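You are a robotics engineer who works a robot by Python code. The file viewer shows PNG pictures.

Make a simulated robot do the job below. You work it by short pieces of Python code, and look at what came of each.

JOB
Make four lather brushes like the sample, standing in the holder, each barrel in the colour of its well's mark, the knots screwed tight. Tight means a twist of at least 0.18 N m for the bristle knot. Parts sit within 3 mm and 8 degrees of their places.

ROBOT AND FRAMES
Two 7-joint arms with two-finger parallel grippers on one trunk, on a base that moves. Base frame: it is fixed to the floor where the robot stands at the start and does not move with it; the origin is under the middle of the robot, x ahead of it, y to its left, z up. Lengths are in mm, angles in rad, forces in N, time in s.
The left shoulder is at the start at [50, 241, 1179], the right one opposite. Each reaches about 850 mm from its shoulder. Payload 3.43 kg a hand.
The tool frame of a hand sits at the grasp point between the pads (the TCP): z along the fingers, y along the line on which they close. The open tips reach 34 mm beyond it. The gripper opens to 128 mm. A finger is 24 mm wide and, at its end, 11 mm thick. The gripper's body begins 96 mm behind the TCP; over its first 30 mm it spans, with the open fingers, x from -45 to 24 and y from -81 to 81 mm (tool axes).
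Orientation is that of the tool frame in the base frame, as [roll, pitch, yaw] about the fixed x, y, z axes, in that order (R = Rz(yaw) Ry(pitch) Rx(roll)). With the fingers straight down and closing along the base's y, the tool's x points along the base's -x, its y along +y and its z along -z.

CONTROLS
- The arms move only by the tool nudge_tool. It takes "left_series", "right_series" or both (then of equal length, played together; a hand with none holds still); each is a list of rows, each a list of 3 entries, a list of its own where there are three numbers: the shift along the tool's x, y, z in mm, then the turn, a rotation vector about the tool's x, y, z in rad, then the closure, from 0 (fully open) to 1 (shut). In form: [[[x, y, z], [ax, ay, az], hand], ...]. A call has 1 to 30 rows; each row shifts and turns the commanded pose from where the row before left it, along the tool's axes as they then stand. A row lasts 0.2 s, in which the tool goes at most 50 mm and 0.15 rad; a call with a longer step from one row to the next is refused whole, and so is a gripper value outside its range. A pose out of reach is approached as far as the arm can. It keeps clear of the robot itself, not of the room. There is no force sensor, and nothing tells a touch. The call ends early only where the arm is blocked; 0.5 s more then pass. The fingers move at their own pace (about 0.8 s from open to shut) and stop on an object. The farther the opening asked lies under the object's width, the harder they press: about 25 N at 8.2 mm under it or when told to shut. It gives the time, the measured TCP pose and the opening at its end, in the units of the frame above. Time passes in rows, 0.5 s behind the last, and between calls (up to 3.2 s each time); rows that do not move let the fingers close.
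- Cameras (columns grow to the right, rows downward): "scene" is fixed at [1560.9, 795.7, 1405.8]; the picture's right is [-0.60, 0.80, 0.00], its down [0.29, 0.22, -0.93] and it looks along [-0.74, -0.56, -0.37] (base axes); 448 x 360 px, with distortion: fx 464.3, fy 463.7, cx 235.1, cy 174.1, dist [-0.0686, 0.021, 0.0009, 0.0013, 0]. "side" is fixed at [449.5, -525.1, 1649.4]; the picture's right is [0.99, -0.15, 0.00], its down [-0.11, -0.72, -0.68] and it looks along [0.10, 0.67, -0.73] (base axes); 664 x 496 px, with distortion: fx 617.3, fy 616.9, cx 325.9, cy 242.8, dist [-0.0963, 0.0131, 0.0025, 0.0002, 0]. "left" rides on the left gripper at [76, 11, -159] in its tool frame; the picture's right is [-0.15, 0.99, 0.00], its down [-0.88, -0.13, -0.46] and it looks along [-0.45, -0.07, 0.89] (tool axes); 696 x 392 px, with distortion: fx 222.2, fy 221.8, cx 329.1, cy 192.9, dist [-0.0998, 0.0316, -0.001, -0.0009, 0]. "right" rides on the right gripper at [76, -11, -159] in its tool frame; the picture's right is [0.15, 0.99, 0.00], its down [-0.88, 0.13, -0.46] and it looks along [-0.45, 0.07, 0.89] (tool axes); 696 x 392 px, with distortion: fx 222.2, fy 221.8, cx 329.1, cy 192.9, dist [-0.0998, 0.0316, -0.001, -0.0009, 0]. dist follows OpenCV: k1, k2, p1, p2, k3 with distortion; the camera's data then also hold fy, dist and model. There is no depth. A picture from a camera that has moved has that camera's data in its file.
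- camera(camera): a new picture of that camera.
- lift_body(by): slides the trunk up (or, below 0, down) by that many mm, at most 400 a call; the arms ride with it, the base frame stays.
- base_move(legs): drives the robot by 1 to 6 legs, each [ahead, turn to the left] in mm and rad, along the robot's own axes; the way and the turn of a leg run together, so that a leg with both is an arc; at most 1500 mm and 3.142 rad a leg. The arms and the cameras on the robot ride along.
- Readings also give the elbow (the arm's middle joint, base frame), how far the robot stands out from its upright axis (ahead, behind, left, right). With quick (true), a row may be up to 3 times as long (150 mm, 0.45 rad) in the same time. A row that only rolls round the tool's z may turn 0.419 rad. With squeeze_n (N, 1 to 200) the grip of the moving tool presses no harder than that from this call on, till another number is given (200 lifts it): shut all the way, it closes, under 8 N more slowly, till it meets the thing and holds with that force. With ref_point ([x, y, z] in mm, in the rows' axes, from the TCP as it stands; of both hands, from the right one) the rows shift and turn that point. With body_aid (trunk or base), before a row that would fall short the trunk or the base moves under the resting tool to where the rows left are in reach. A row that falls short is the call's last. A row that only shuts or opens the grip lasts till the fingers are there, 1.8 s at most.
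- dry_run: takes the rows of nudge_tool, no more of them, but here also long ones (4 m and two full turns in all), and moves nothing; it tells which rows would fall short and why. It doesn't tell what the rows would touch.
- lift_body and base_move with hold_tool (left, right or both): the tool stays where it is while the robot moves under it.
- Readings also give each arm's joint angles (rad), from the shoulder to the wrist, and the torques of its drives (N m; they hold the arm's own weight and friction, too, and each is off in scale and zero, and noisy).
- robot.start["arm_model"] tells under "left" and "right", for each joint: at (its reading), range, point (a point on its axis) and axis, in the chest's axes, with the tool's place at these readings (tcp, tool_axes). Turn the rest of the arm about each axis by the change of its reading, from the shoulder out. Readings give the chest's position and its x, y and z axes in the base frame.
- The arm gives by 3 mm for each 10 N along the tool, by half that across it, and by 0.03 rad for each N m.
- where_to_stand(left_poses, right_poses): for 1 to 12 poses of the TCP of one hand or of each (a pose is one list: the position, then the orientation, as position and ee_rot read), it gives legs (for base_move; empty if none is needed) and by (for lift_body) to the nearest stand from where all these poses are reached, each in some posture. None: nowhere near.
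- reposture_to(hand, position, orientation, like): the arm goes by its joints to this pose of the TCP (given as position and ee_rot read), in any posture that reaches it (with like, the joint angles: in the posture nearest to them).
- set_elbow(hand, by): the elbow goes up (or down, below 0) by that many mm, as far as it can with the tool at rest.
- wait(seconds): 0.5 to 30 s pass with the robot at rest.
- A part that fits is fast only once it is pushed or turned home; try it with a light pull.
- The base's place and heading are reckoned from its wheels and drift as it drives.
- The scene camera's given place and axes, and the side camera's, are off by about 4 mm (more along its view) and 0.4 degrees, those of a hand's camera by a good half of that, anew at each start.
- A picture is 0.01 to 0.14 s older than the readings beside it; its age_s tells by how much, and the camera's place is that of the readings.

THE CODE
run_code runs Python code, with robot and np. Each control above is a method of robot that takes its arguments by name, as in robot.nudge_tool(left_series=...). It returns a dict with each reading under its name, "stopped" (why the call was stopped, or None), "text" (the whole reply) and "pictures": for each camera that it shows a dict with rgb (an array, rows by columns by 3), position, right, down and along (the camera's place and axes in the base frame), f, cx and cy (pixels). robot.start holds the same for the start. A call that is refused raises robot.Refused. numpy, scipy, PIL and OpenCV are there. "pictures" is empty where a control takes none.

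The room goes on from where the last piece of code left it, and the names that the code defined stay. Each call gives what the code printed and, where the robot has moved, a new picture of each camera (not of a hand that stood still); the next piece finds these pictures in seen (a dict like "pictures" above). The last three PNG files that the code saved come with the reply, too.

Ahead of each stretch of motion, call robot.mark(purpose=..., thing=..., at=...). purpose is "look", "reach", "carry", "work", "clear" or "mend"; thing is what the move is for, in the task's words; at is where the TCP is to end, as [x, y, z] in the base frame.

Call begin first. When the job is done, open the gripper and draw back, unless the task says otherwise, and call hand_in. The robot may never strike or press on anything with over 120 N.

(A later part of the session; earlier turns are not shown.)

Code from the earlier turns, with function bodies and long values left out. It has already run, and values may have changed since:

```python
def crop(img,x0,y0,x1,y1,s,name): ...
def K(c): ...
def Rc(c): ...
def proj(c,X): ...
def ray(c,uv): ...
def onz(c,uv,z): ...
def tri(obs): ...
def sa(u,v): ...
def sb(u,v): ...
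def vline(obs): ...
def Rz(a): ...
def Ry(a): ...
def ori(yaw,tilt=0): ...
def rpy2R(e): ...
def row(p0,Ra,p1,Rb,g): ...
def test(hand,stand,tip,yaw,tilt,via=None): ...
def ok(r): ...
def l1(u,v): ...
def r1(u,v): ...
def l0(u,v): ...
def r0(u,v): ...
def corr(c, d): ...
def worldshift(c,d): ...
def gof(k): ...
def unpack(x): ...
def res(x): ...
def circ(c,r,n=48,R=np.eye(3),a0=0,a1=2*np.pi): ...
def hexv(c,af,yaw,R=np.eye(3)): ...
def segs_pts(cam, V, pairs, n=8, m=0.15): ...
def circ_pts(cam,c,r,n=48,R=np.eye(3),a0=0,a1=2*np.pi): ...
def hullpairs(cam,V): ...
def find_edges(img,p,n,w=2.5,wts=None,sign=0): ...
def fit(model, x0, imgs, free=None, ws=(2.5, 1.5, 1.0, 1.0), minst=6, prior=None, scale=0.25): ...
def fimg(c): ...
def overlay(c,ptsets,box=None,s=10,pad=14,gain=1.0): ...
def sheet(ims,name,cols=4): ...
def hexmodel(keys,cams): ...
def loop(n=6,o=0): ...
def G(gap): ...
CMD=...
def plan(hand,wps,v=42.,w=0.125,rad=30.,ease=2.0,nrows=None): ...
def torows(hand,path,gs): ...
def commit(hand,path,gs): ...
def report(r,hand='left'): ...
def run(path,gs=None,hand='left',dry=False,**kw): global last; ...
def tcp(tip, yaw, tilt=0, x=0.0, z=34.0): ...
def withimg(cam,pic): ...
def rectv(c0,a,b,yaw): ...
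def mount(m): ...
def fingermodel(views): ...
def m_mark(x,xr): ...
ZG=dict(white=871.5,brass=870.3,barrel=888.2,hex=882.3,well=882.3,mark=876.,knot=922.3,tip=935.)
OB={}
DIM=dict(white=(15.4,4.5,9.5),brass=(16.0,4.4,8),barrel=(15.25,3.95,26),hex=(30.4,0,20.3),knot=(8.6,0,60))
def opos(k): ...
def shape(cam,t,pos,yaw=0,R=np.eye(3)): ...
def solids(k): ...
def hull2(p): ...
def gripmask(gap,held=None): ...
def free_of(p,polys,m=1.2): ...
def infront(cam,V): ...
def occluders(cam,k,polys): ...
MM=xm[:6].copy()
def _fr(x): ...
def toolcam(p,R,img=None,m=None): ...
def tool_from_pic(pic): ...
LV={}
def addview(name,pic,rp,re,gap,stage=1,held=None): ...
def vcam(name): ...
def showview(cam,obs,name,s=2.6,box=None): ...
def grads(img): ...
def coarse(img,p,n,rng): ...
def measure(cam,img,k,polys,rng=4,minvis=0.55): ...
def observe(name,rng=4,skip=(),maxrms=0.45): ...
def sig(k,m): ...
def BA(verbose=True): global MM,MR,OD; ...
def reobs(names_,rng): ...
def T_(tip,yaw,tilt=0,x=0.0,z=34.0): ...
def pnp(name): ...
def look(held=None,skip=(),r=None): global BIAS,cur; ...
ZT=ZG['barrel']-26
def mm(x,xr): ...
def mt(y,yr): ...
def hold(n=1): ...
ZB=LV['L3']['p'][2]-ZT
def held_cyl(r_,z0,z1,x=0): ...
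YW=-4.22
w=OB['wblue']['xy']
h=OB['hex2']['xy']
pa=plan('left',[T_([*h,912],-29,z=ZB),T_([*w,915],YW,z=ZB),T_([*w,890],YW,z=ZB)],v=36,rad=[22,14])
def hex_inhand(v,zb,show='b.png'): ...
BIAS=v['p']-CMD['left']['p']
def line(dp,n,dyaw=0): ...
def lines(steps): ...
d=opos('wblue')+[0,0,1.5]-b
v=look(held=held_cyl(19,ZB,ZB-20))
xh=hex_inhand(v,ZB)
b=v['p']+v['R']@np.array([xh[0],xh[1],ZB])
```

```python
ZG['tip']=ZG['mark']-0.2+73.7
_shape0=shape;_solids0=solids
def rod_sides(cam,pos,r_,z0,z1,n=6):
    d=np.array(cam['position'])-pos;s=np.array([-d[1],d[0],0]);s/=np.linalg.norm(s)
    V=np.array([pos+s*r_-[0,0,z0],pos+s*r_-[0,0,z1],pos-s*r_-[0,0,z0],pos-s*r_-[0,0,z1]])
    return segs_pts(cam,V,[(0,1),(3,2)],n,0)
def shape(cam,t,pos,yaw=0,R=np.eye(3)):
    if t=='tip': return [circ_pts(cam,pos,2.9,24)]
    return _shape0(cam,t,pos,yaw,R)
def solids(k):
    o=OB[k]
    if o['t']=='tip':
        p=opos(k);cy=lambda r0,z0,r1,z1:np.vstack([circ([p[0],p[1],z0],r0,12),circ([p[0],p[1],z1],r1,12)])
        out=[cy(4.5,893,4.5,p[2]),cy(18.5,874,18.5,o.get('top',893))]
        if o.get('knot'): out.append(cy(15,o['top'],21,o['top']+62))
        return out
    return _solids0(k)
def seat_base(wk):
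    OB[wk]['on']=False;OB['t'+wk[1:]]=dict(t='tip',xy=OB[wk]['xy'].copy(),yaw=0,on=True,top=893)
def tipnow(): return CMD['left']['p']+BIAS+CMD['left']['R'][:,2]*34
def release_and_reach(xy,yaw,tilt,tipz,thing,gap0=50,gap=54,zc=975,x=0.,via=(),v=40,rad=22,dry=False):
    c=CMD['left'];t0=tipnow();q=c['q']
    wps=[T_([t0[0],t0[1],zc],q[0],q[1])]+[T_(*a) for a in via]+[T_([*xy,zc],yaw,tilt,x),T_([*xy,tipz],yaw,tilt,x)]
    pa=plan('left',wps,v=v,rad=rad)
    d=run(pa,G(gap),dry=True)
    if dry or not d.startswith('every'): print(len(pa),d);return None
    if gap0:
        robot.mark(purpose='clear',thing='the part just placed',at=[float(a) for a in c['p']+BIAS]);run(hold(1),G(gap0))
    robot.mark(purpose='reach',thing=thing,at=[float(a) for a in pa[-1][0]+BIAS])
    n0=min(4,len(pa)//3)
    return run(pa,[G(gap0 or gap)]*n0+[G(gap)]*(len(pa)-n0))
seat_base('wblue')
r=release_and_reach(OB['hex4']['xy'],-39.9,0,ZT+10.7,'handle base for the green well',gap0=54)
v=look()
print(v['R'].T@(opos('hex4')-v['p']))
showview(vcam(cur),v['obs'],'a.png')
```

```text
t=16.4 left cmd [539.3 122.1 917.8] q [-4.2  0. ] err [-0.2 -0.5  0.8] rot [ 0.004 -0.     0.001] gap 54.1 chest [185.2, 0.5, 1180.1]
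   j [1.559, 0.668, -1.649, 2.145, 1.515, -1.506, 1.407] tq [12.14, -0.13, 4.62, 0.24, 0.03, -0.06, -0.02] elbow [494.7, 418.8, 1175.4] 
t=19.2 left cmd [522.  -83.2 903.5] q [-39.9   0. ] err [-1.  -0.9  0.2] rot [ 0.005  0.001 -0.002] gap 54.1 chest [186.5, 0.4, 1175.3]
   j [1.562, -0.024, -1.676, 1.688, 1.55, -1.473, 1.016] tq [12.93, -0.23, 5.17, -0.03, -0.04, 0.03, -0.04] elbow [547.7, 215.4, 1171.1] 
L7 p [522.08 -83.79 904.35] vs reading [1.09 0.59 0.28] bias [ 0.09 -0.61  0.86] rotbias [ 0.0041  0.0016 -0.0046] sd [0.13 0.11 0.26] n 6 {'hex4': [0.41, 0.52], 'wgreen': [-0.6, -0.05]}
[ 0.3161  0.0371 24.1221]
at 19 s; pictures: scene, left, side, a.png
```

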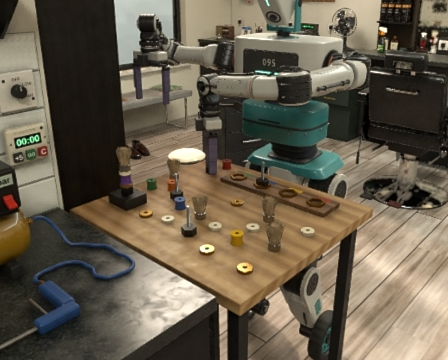

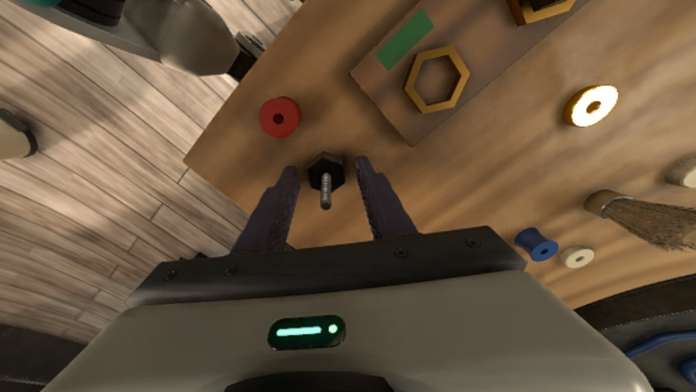

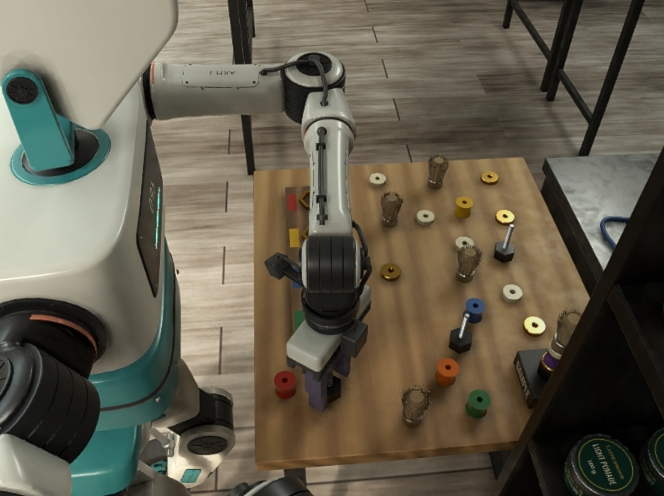

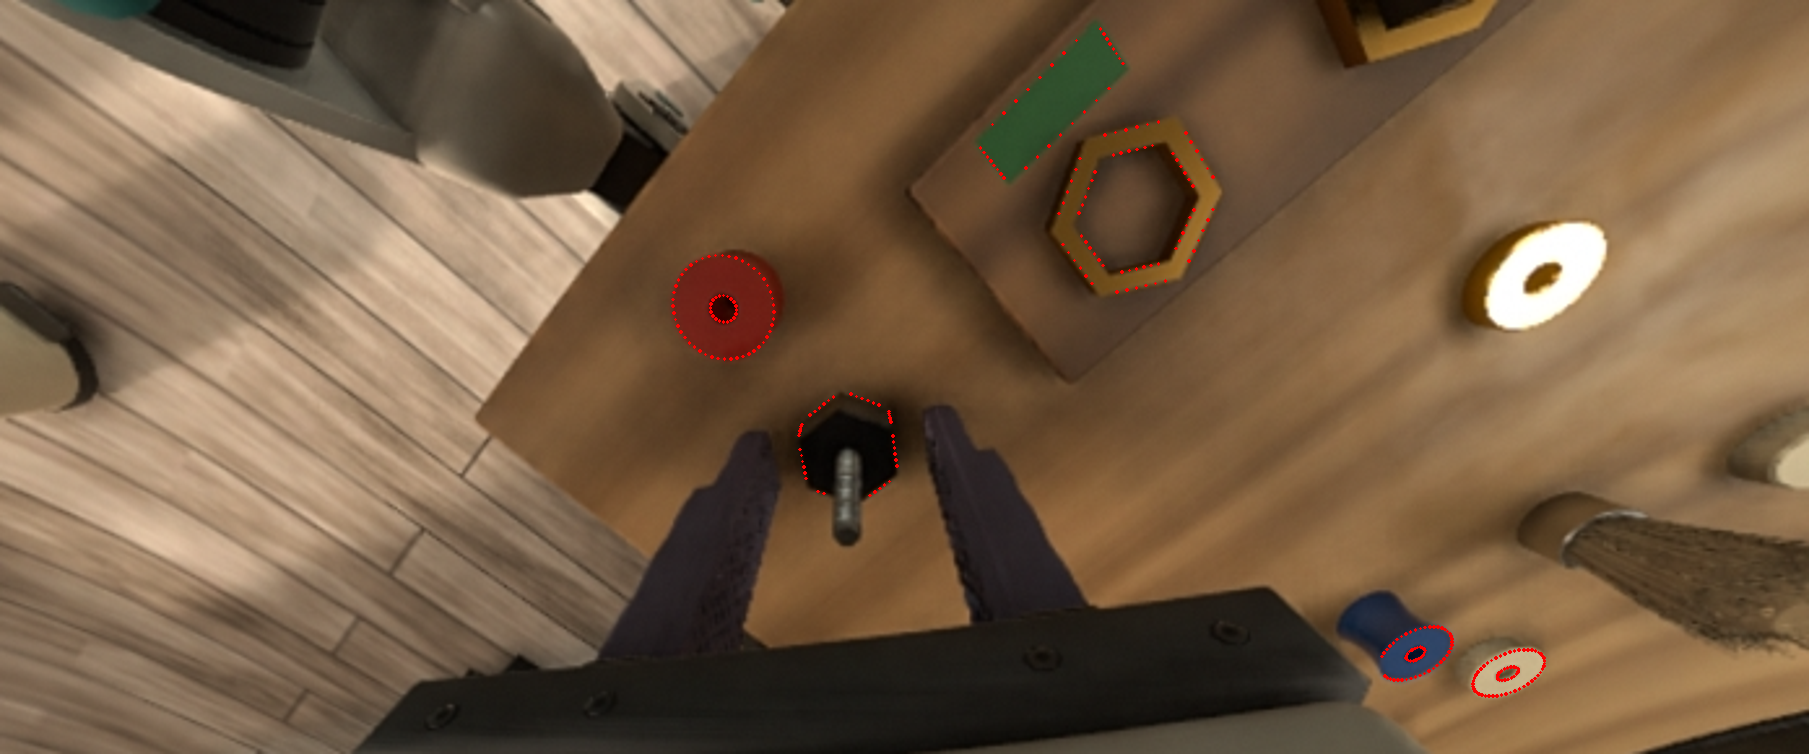

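```python
def grip(k,sq=25):
    global ZB,HELD
    v=LV[cur];ZT_=ZG['barrel']-26
    ZB=v['p'][2]-ZT_;HELD=k
    run(hold(1),1.0,squeeze_n=sq);OB[k]['on']=False
def carry_base(wk,zc=912,via=(),v_=40):
    global BIAS,xh
    c=CMD['left'];q=c['q'];b0=c['p']+BIAS+c['R']@np.array([XO,0,ZB_]);w=OB[wk]['xy']
    w0=T_([b0[0],b0[1],zc],q[0],q[1],XO,ZB_)
    BIAS=np.array([-0.2,-0.6,0.8])
    pa=plan('left',[w0]+[T_(*a,XO,ZB_) for a in via]+[T_([*w,zc],YWP,q[1],XO,ZB_),T_([*w,ZG['well']+3],YWP,q[1],XO,ZB_)],v=v_,rad=[22]+[30]*len(via)+[16])
    d=run(pa,dry=True);print(len(pa),d);assert d.startswith('every')
    robot.mark(purpose='carry',thing='handle base into the %s well'%wk[1:],at=[float(w[0]),float(w[1]),918.5])
    run(pa)
grip('hex4');XO=0;ZB_=ZB;YWP=YW
carry_base('wgreen')
v=look(held=held_cyl(19,ZB,ZB-20))
xh=hex_inhand(v,ZB)
b=v['p']+v['R']@np.array([xh[0],xh[1],ZB]);print('hex bottom - well',b-opos('wgreen'))
showview(vcam(cur),v['obs'],'a.png')
```

```text
t=20.3 left cmd [522.  -83.2 903.5] q [-39.9   0. ] err [-1.  -1.   0.2] rot [ 0.003 -0.002 -0.006] gap 31.4 chest [186.5, 0.4, 1175.3]
   j [1.562, -0.024, -1.676, 1.689, 1.55, -1.471, 1.016] tq [12.82, -0.2, 5.33, 0.18, 0.01, -0.05, 0.0] elbow [547.7, 215.4, 1171.1] 
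9 every row is in reach
t=22.6 left cmd [532.4  32.5 928.3] q [-4.2  0. ] err [ 0.1 -2.1 -0.3] rot [0.004 0.001 0.   ] gap 31.4 chest [186.1, 1.2, 1176.6]
   j [1.611, 0.356, -1.651, 1.995, 1.581, -1.499, 1.566] tq [12.7, 0.37, 4.98, 0.37, -0.06, 0.01, -0.06] elbow [533.0, 329.2, 1187.1] 
L8 p [533.06  31.16 928.66] vs reading [ 0.32  0.09 -0.67] bias [ 0.69 -1.3   0.41] rotbias [0.0038 0.0019 0.0002] sd [0.11 0.13 0.19] n 9 {'tblue': [-0.82, -0.02]}
in hand [ 0.0321 -0.1498 -0.0084 -0.0013 44.9907 31.581 ] 0.1941725394450371
hex bottom - well [ 0.767  -0.6784  2.6146]
at 23 s; pictures: scene, left, side, b.png, a.png
```

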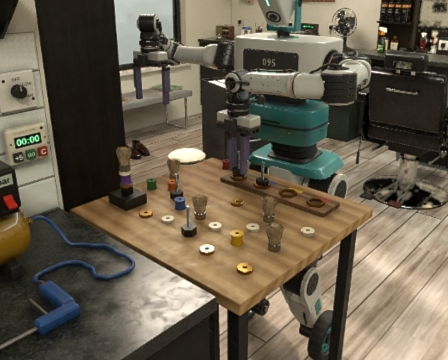

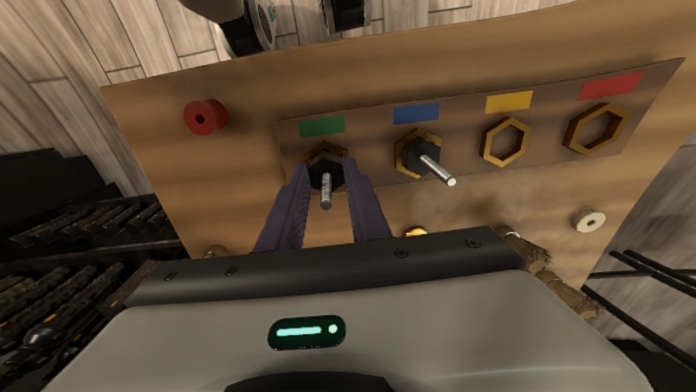

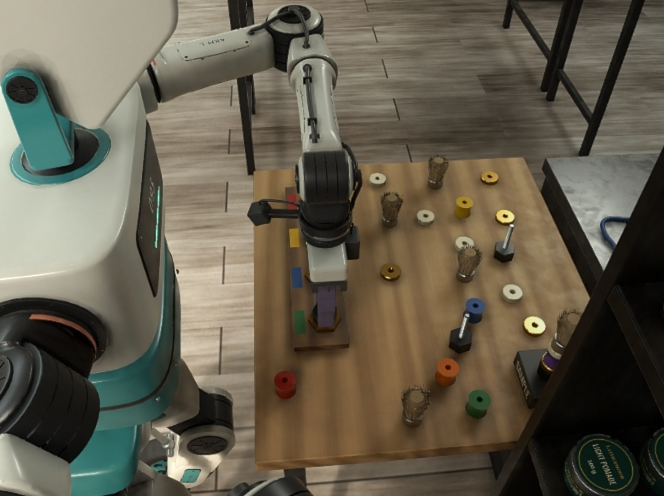

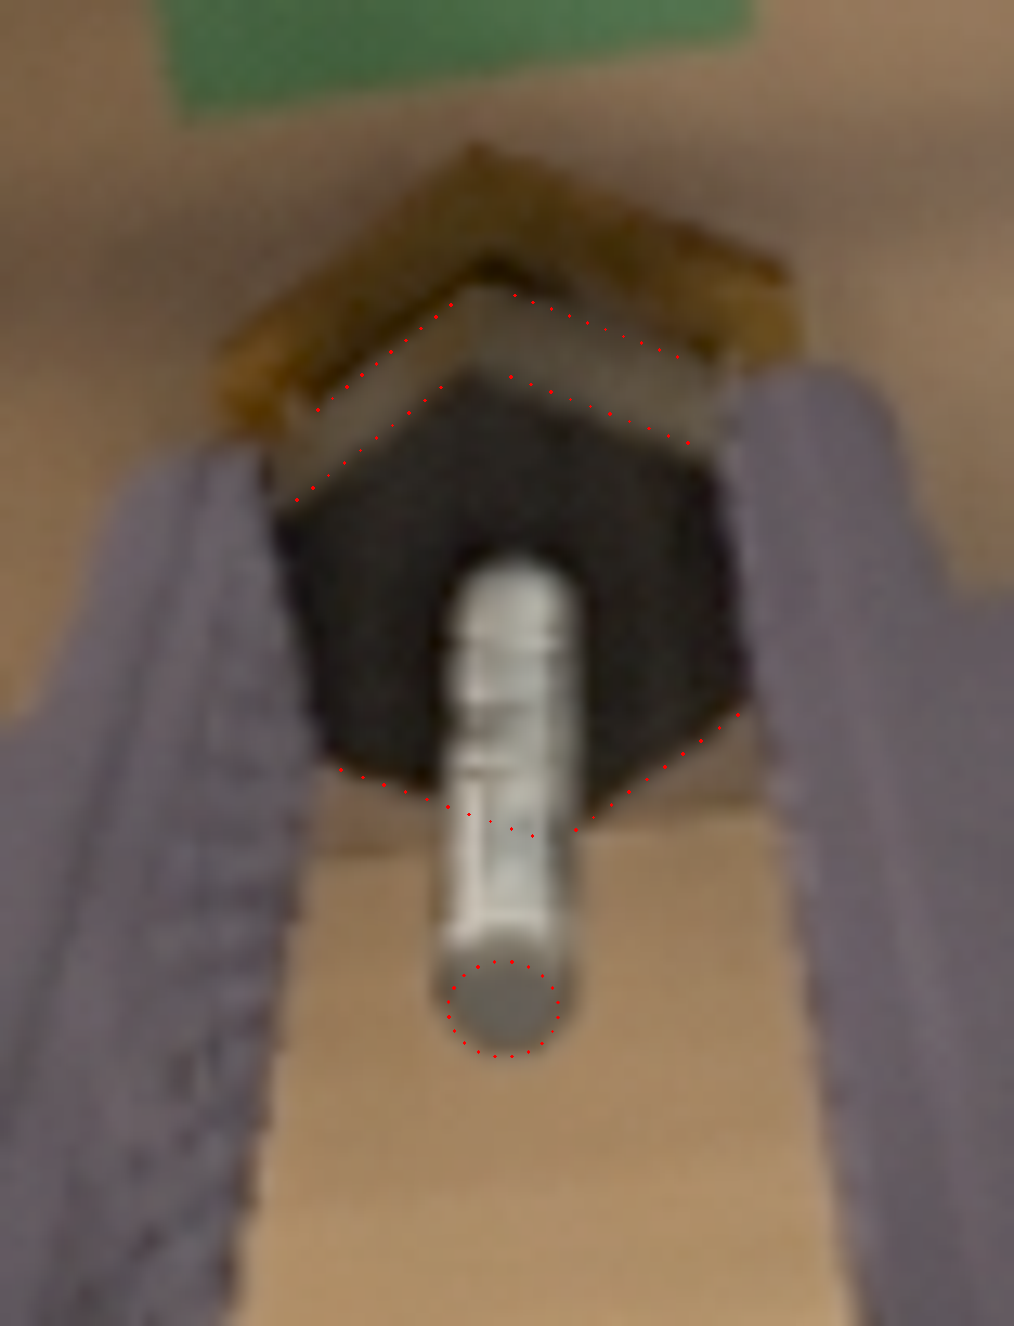

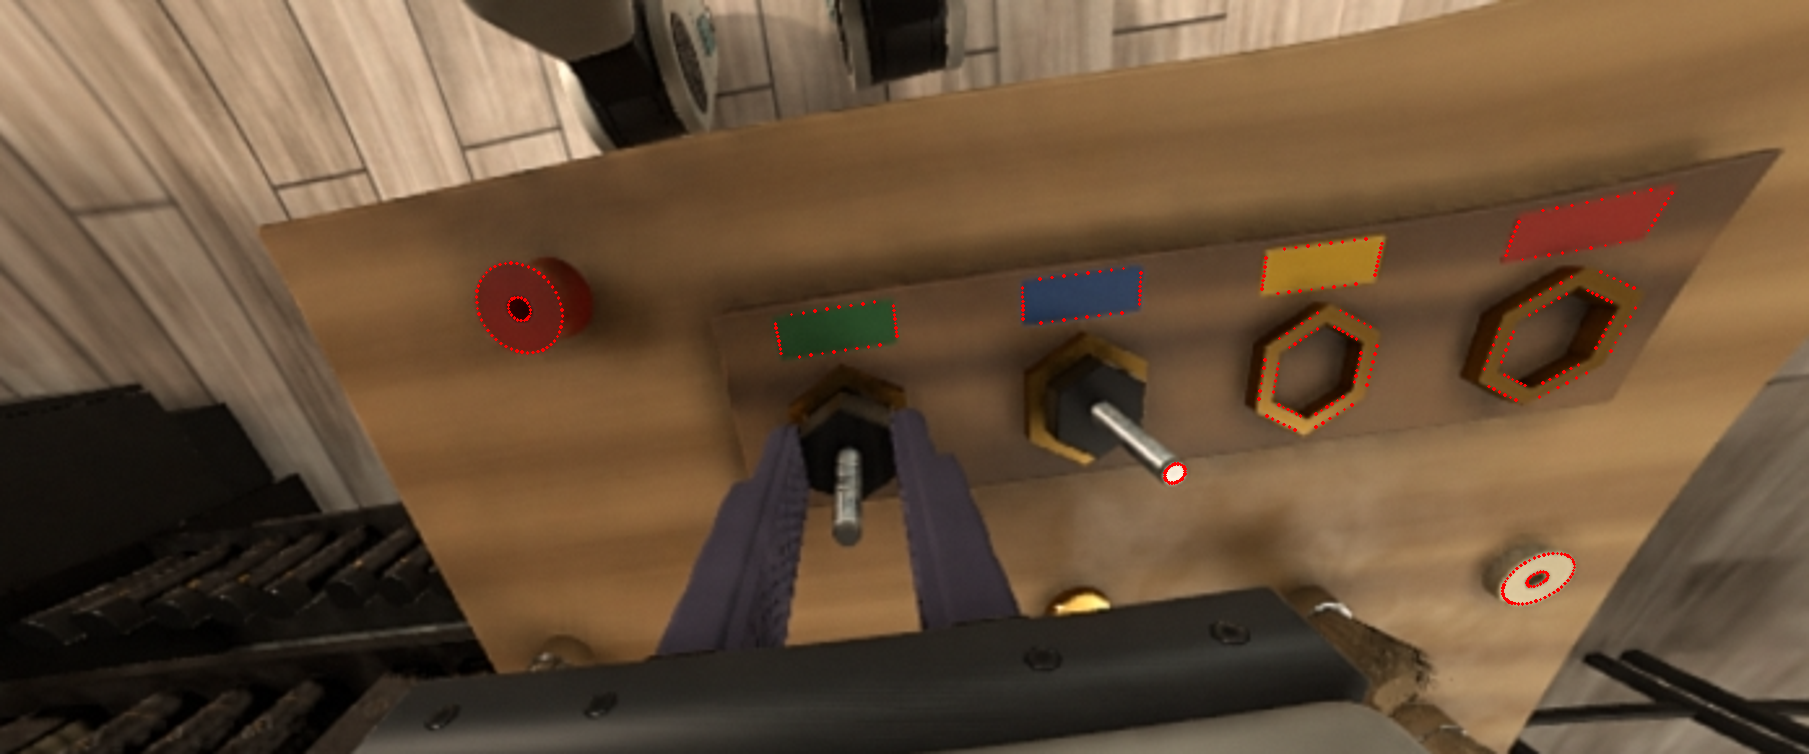

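```python
def insert_base(wk,tol=0.45):
    global v,xh
    for it in range(3):
        v=LV[cur];e=v['p']+v['R']@np.array([xh[0],xh[1],ZB_])-opos(wk);print('offset',e)
        if np.hypot(*e[:2])<tol or (it>0 and np.hypot(*e[:2])<0.8): break
        run(lines([((-e[0]*0.75,-e[1]*0.75,min(0,1.4-e[2])),1)]))
        v=look(held=HC);xh=hex_inhand(v,ZB_,None) if CMD['left']['q'][1]==0 else xh
    run(lines([((-e[0]*0.7,-e[1]*0.7,-0.3),1),((0,0,-7.6-e[2]+0.3),3)]))
    v=look(held=HC)
HC=held_cyl(19,ZB,ZB-20)
insert_base('wgreen')
xh=hex_inhand(v,ZB)
print('hex bottom - well',v['p']+v['R']@np.array([xh[0],xh[1],ZB])-opos('wgreen'))
```

```text
offset [ 0.767  -0.6784  2.6146]
t=23.1 left cmd [531.8  33.  927. ] q [-4.2  0. ] err [-0.9 -0.2  0.4] rot [ 0.004  0.001 -0.002] gap 31.4 chest [186.1, 1.3, 1176.6]
   j [1.609, 0.36, -1.653, 2.0, 1.578, -1.497, 1.566] tq [12.78, 0.04, 4.98, -0.05, -0.02, 0.01, -0.03] elbow [533.3, 330.6, 1185.6] 
L9 p [532.34  32.17 927.24] vs reading [ 0.73 -0.21 -0.06] bias [ 0.55 -0.8   0.21] rotbias [ 0.0034  0.0018 -0.0016] sd [0.11 0.14 0.2 ] n 8 {'mblue': [0.68, -0.1], 'tblue': [-0.64, -0.2]}
in hand [-0.0902 -0.2218 -0.0035 -0.0036 44.9907 31.4306] 0.1894237558922533
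offset [0.1719 0.2339 1.1901]
t=24.3 left cmd [531.7  32.8 918.2] q [-4.2  0. ] err [ 0.2 -1.6 -0.1] rot [ 0.004  0.001 -0.002] gap 31.4 chest [186.1, 1.2, 1176.6]
   j [1.592, 0.358, -1.667, 1.997, 1.555, -1.485, 1.567] tq [12.49, -0.5, 4.73, 0.5, 0.15, -0.05, 0.01] elbow [535.2, 329.3, 1179.5] 
L10 p [532.39  31.76 917.81] vs reading [ 0.06  0.51 -0.42] bias [ 0.72 -1.05 -0.44] rotbias [ 0.004   0.002  -0.0011] sd [0.1  0.12 0.18] n 9 {'tblue': [-0.57, -0.16]}
in hand [-0.5462  0.0673 -0.0124 -0.0089 44.9907 31.2092] 0.23387821382879703
hex bottom - well [ 0.6825  0.1003 -8.2404]
at 24 s; pictures: scene, left, side, b.png
```

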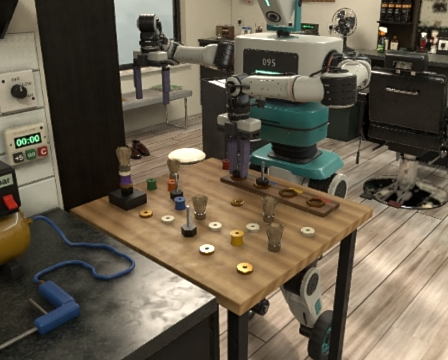

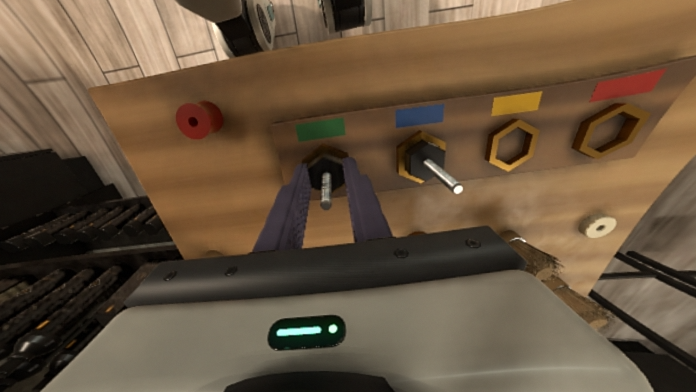

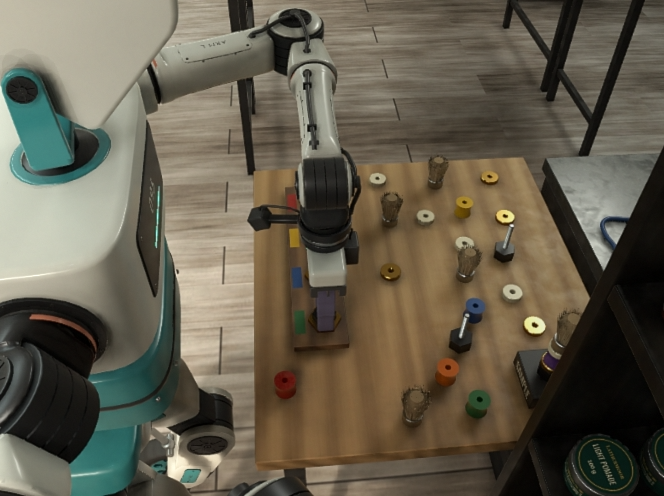

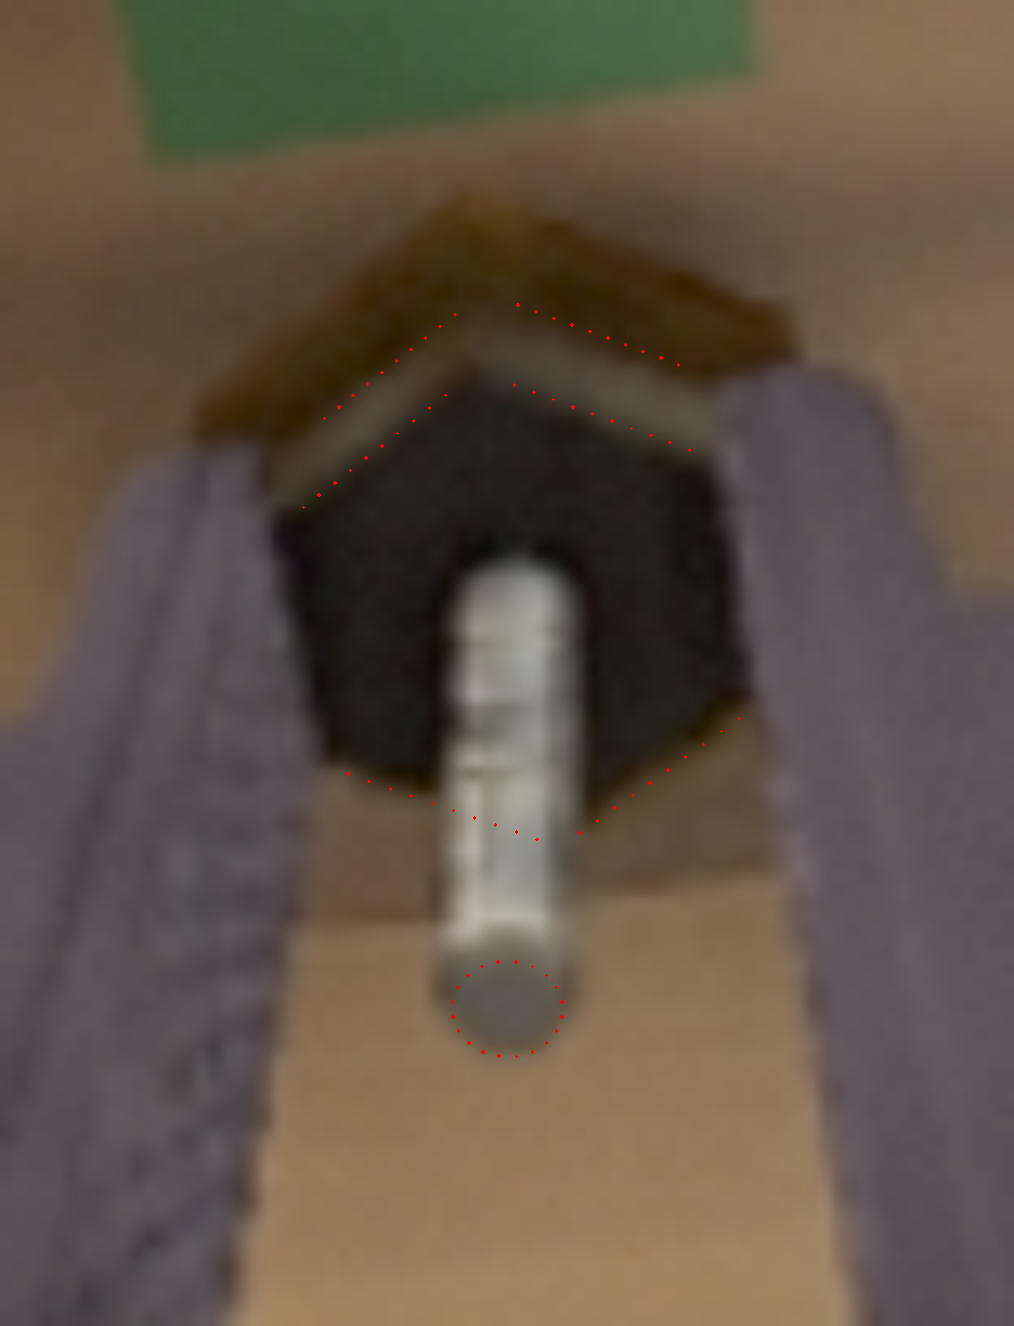

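```python
seat_base('wgreen')
BA(verbose=1);ZT=ZG['barrel']-26;BIAS=LV[cur]['p']-CMD['left']['p'];BIAS[2]=0.5
print({k:np.round(opos(k),1) for k in('hex3','hex1','tblue')},np.degrees([OB['hex3']['yaw'],OB['hex1']['yaw']])%60)
r=release_and_reach(OB['hex3']['xy'],11,0,ZT+10.7,'handle base for the yellow well',gap0=54)
v=look()
print(v['R'].T@(opos('hex3')-v['p']))
showview(vcam(cur),v['obs'],'a.png')
```

```text
cost/n 0.28776006040696994 mount [-0.2658  2.5718 -0.769   0.0009  0.0021 -0.0016] sd [0.3861 0.2453 0.8492 0.0009 0.0013 0.0011] od [-0.0687  1.0573 -0.0011]
{'barrel': (885.37, 0.95), 'brass': (867.96, 1.02), 'hex': (880.09, 1.0), 'knot': (920.66, 1.0), 'mark': (873.54, 0.97), 'tip': (946.04, 5.17), 'well': (881.26, 0.98), 'white': (869.0, 0.98)}
L10 [-0.2779  0.4032 -0.2185 -0.0001 -0.0002  0.0008] 9 {}
{'hex3': array([729.2, -34.9, 880.1]), 'hex1': array([858.6, 128.8, 880.1]), 'tblue': array([539.5, 122.8, 946. ])} [10.9699 12.3089]
t=25.3 left cmd [531.7  32.8 918.2] q [-4.2  0. ] err [ 0.1 -1.6 -0.2] rot [ 0.004  0.001 -0.002] gap 54.1 chest [186.1, 1.2, 1176.6]
   j [1.592, 0.358, -1.667, 1.997, 1.555, -1.485, 1.567] tq [13.0, -0.23, 4.96, 0.04, 0.0, -0.05, -0.02] elbow [535.2, 329.3, 1179.5] 
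t=28.2 left cmd [728.9 -33.7 903.6] q [11.  0.] err [-1.9 -1.5  1.9] rot [ 0.003 -0.001 -0.   ] gap 54.1 chest [184.9, 0.5, 1179.1]
   j [1.529, -0.061, -1.639, 0.92, 1.574, -1.494, 1.175] tq [16.71, -0.2, 3.8, 0.33, -0.06, 0.08, 0.05] elbow [542.9, 200.4, 1164.9] 
L11 p [726.44 -35.74 906.04] vs reading [-0.89 -0.34  0.05] bias [-2.41 -2.02  2.46] rotbias [ 0.0019 -0.0015  0.0002] sd [0.13 0.16 0.24] n 5 {'knot4': [-0.81, -1.18], 'hex3': [-0.11, 0.56]}
[-2.856   0.2713 25.9489]
at 28 s; pictures: scene, left, side, a.png
```

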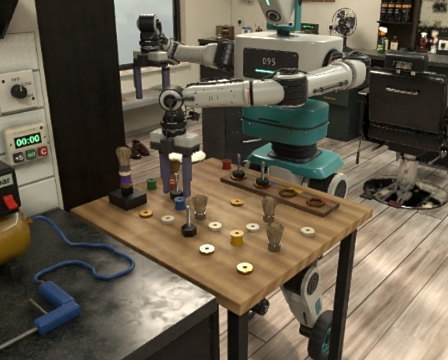

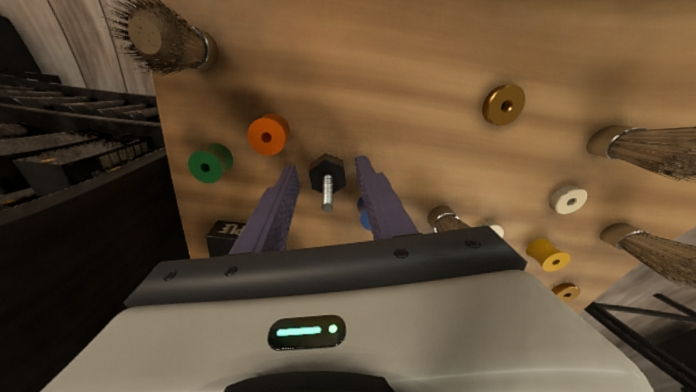

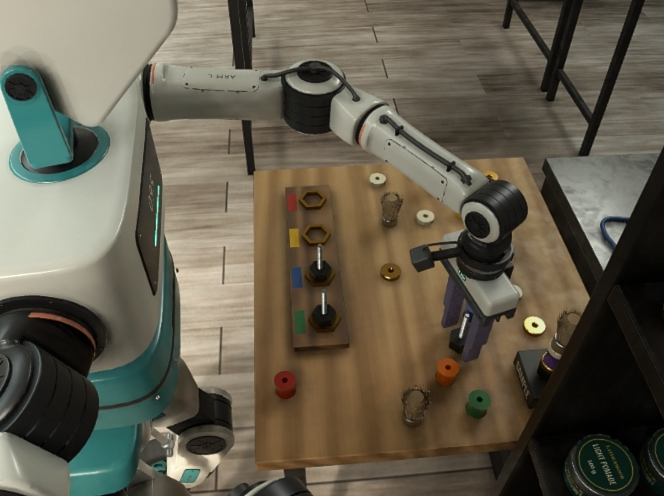

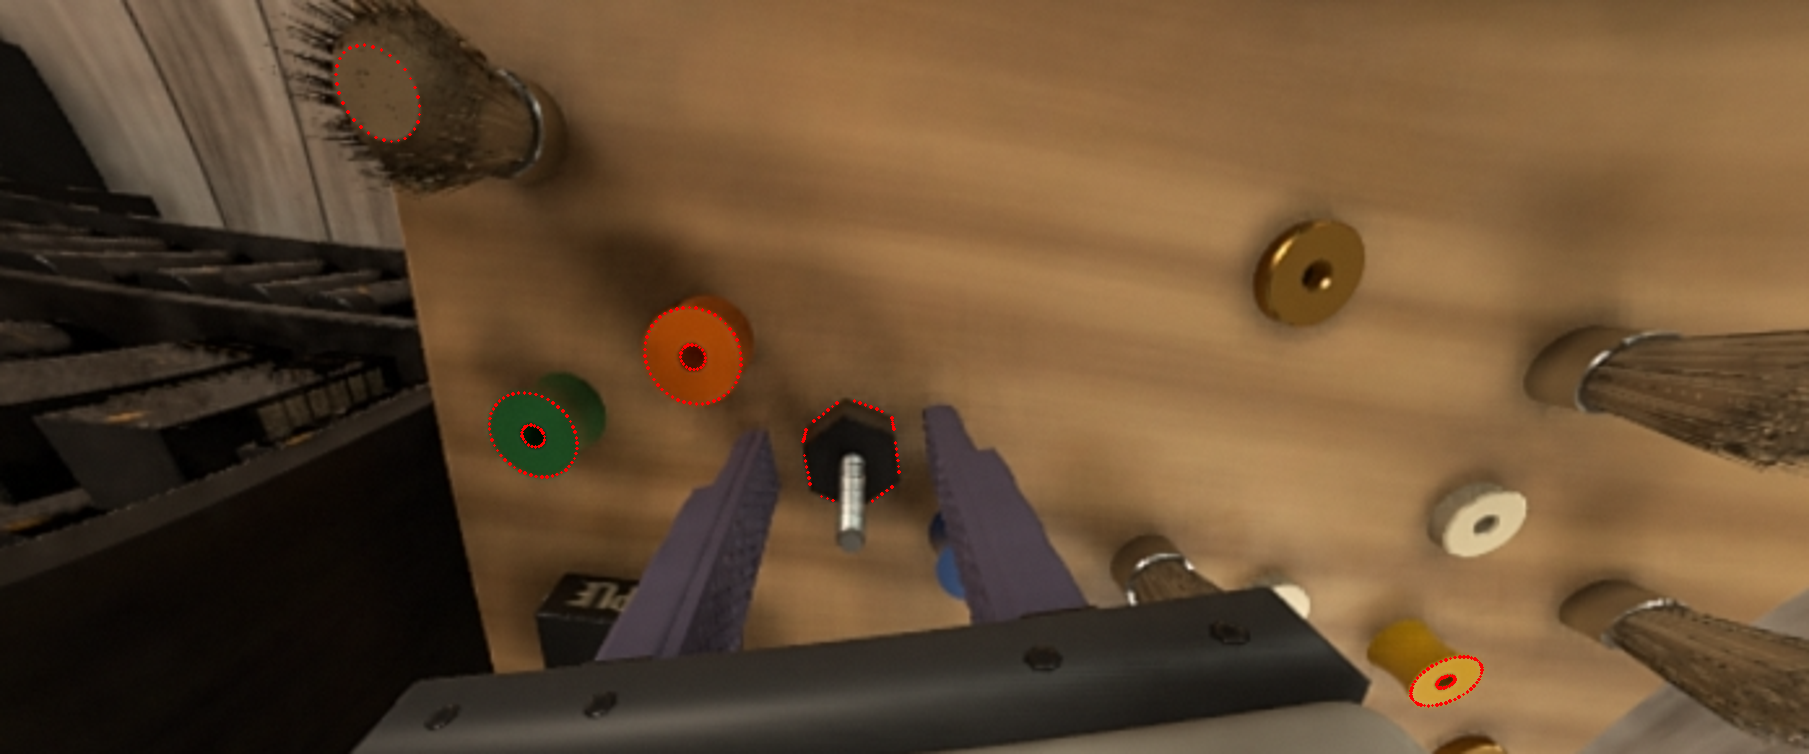

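```python
def settle_grip(k,tipz,x=0.0,sq=25,rows=1,pos=None):
    """finish the approach (tool point (x,0,34) onto the part's axis at height tipz) and close"""
    global ZB_,XO,HELD,ZT
    v=LV[cur];ZT=ZG['barrel']-26
    t=v['p']+v['R']@np.array([x,0,34.]);xy=OB[k]['xy'] if pos is None else pos
    d=np.r_[xy,tipz]-t;print('settle',d)
    pa=lines([(d,rows)]) if np.linalg.norm(d)>0.8 else []
    if not pa: d=d*0
    g=[CMD['left']['g']]*len(pa)
    pa=pa+[pa[-1]] if pa else hold(1)
    run(pa,g+[1.0],squeeze_n=sq)
    b=v['R'].T@(np.r_[xy,ZT]-(v['p']+d));XO,ZB_=b[0],b[2];HELD=k;OB[k]['on']=False;print('underside in tool',b)
settle_grip('hex3',ZT+10.7)
YWP=YW
carry_base('wyel')
HC=held_cyl(19,ZB_,ZB_-20)
v=look(held=HC)
xh=hex_inhand(v,ZB_)
print('hex bottom - well',v['p']+v['R']@np.array([xh[0],xh[1],ZB_])-opos('wyel'))
showview(vcam(cur),v['obs'],'a.png')
```

```text
settle [ 2.7394  0.7965 -1.9604]
t=29.1 left cmd [731.6 -32.9 901.6] q [11.  0.] err [-2.1 -0.5  1.5] rot [ 0.003 -0.001 -0.   ] gap 30.7 chest [184.8, 0.6, 1179.1]
   j [1.522, -0.061, -1.639, 0.908, 1.571, -1.489, 1.164] tq [16.87, -0.65, 3.74, -0.03, 0.03, -0.05, -0.02] elbow [544.7, 201.5, 1162.9] 
underside in tool [ 0.0199 -0.0168 44.7   ]
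12 every row is in reach
t=31.9 left cmd [545.2 211.9 928.2] q [-4.2  0. ] err [-1.1  0.1 -0.2] rot [-0.     0.004 -0.001] gap 30.7 chest [185.6, -0.1, 1180.1]
   j [1.607, 0.979, -1.669, 2.206, 1.552, -1.504, 1.157] tq [10.6, -0.89, 4.6, -0.3, -0.01, 0.02, -0.01] elbow [423.2, 485.6, 1184.7] 
L12 p [544.43 211.84 928.66] vs reading [-0.38  0.7   0.53] bias [-0.79 -0.01  0.5 ] rotbias [-0.0012  0.0047  0.0003] sd [0.13 0.16 0.22] n 8 {'mgreen': [-0.72, 0.17], 'tblue': [1.78, -0.19], 'tgreen': [1.63, -0.24]}
in hand [-0.3753 -0.3337 -0.0011  0.0057 44.7    31.803 ] 0.10466497701329722
hex bottom - well [-0.4357  0.171   2.6958]
at 32 s; pictures: scene, left, side, b.png, a.png
```

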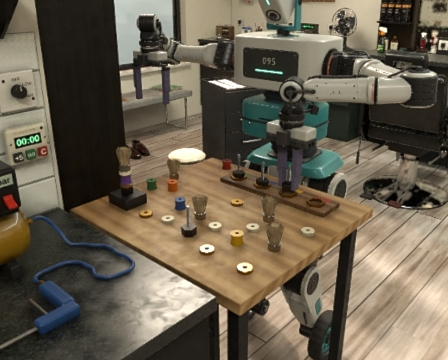

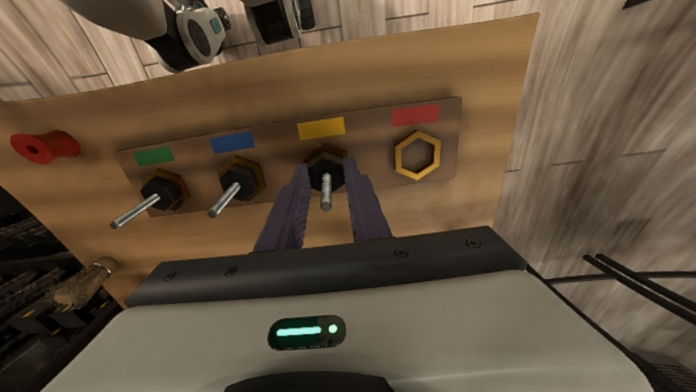

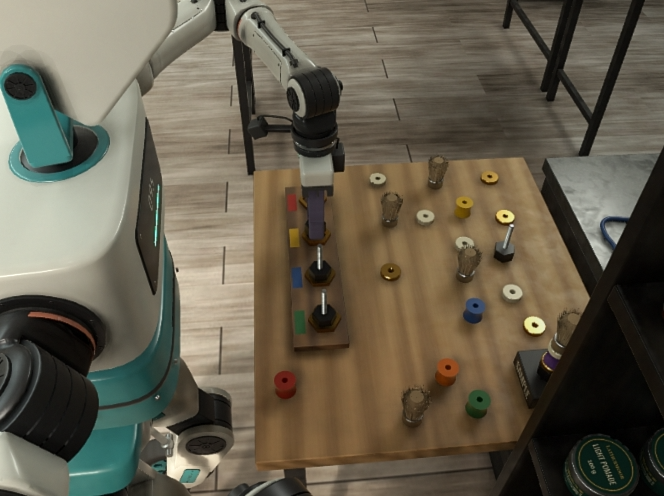

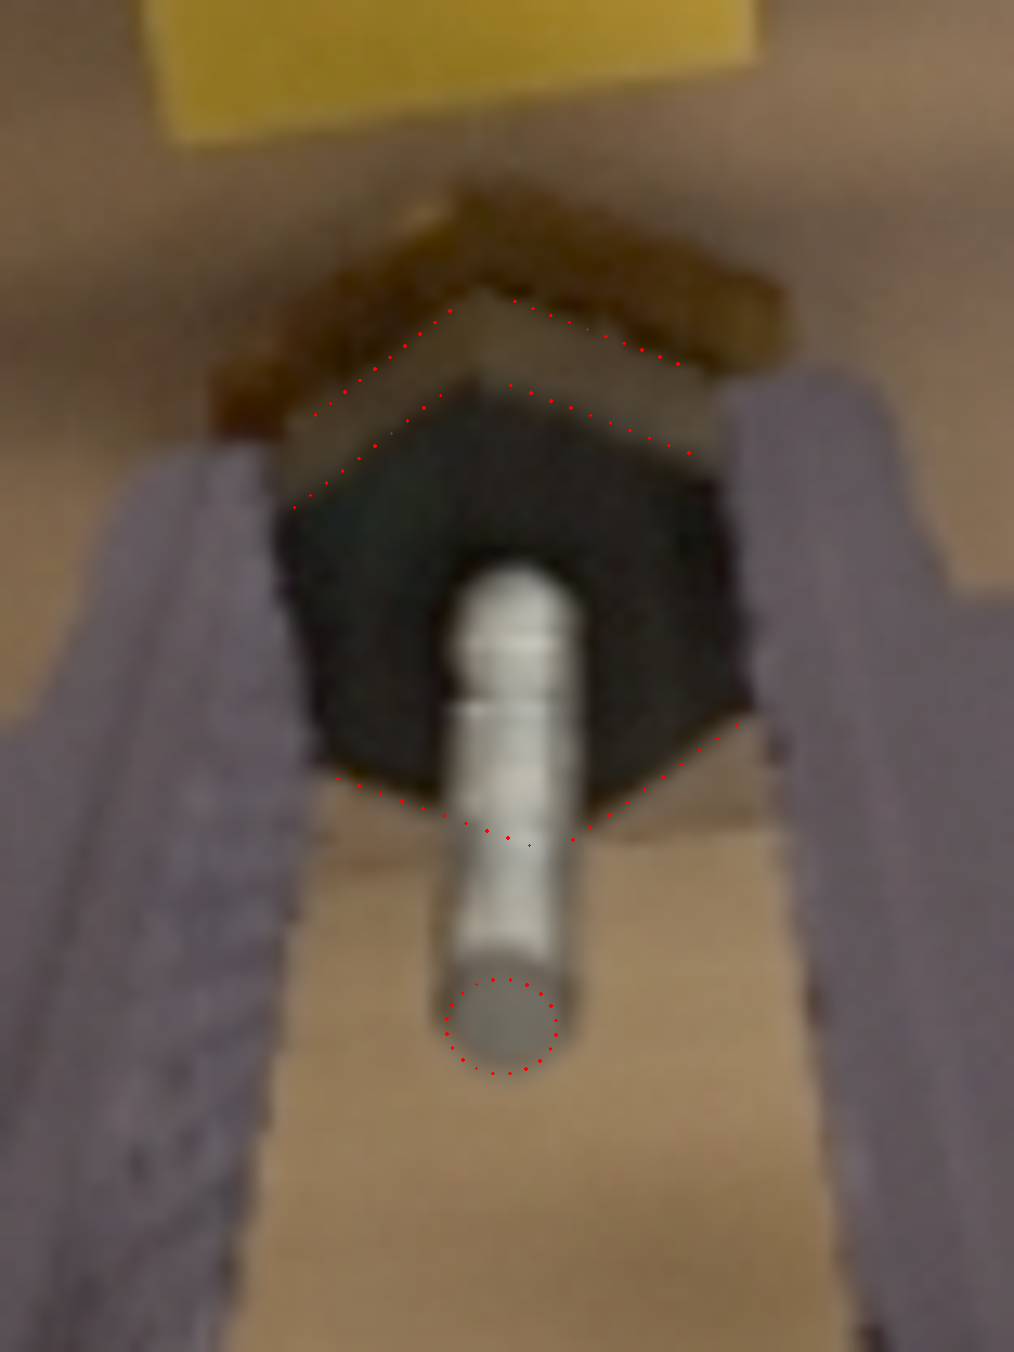

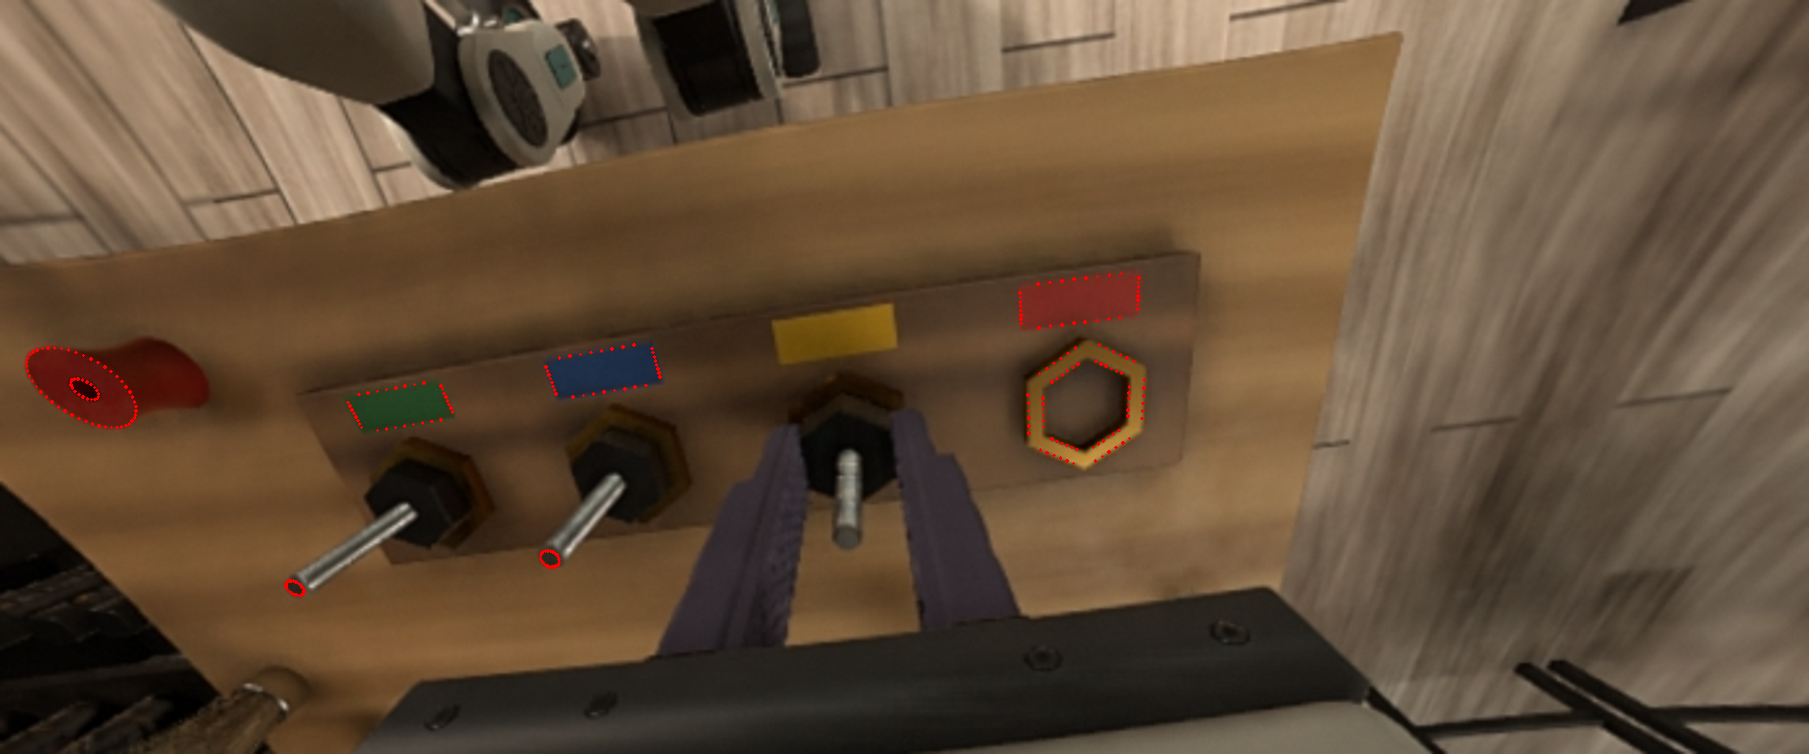

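```python
BA(verbose=2)
v=LV[cur];BIAS=v['p']-CMD['left']['p']
print({k:np.round(opos(k),2) for k in('tblue','wblue','tgreen','wgreen','wyel','wred')})
m=measure(vcam(cur),fimg(vcam(cur)),'myel',[],2);print(m and (m['rms'],m['d']))
insert_base('wyel',tol=0.6)
xh=hex_inhand(v,ZB_)
print('hex bottom - well',v['p']+v['R']@np.array([xh[0],xh[1],ZB_])-opos('wyel'))
```

```text
cost/n 0.3010964515622711 mount [-0.365   2.592  -0.9319  0.001   0.0028 -0.0018] sd [0.3681 0.2247 0.8313 0.0008 0.0011 0.001 ] od [ 0.1093  0.9747 -0.001 ]
{'barrel': (885.44, 0.91), 'brass': (867.97, 0.98), 'hex': (880.1, 0.96), 'knot': (920.74, 0.94), 'mark': (873.58, 0.92), 'tip': (947.37, 0.91), 'well': (881.22, 0.93), 'white': (869.01, 0.94)}
L11 [-0.8639 -0.3395  0.1063 -0.0003  0.0003 -0.    ] 5 {}
L12 [-0.3539  0.5962  0.6009  0.0005  0.0007 -0.0001] 8 {'mgreen': [-0.6, 0.1]}
{'tblue': array([538.85, 122.07, 947.37]), 'wblue': array([538.67, 121.56, 881.22]), 'tgreen': array([531.64,  31.87, 947.37]), 'wgreen': array([531.94,  31.73, 881.22]), 'wyel': array([545.05, 211.26, 881.22]), 'wred': array([551.56, 300.99, 881.22])}
(0.46679484150971756, array([-0.3565, -0.1787]))
offset [-0.4419  0.0795  2.8096]
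t=33.0 left cmd [545.5 211.8 917.8] q [-4.2  0. ] err [-1.   0.5  0.5] rot [-0.001  0.002  0.003] gap 30.7 chest [185.6, -0.2, 1180.1]
   j [1.585, 0.977, -1.682, 2.201, 1.522, -1.485, 1.155] tq [10.42, -0.75, 3.9, 0.48, -0.03, -0.04, -0.01] elbow [428.2, 484.6, 1179.0] 
L13 p [545.42 211.8  917.75] vs reading [ 0.29 -0.18 -0.59] bias [-0.12  0.    0.  ] rotbias [-0.0014  0.0034  0.002 ] sd [0.11 0.14 0.18] n 8 {}
in hand [-0.8243 -0.1617 -0.0131  0.0001 44.7    31.4522] 0.23714883755633795
hex bottom - well [ 1.0286  0.2543 -8.1691]
at 33 s; pictures: scene, left, side, b.png
```

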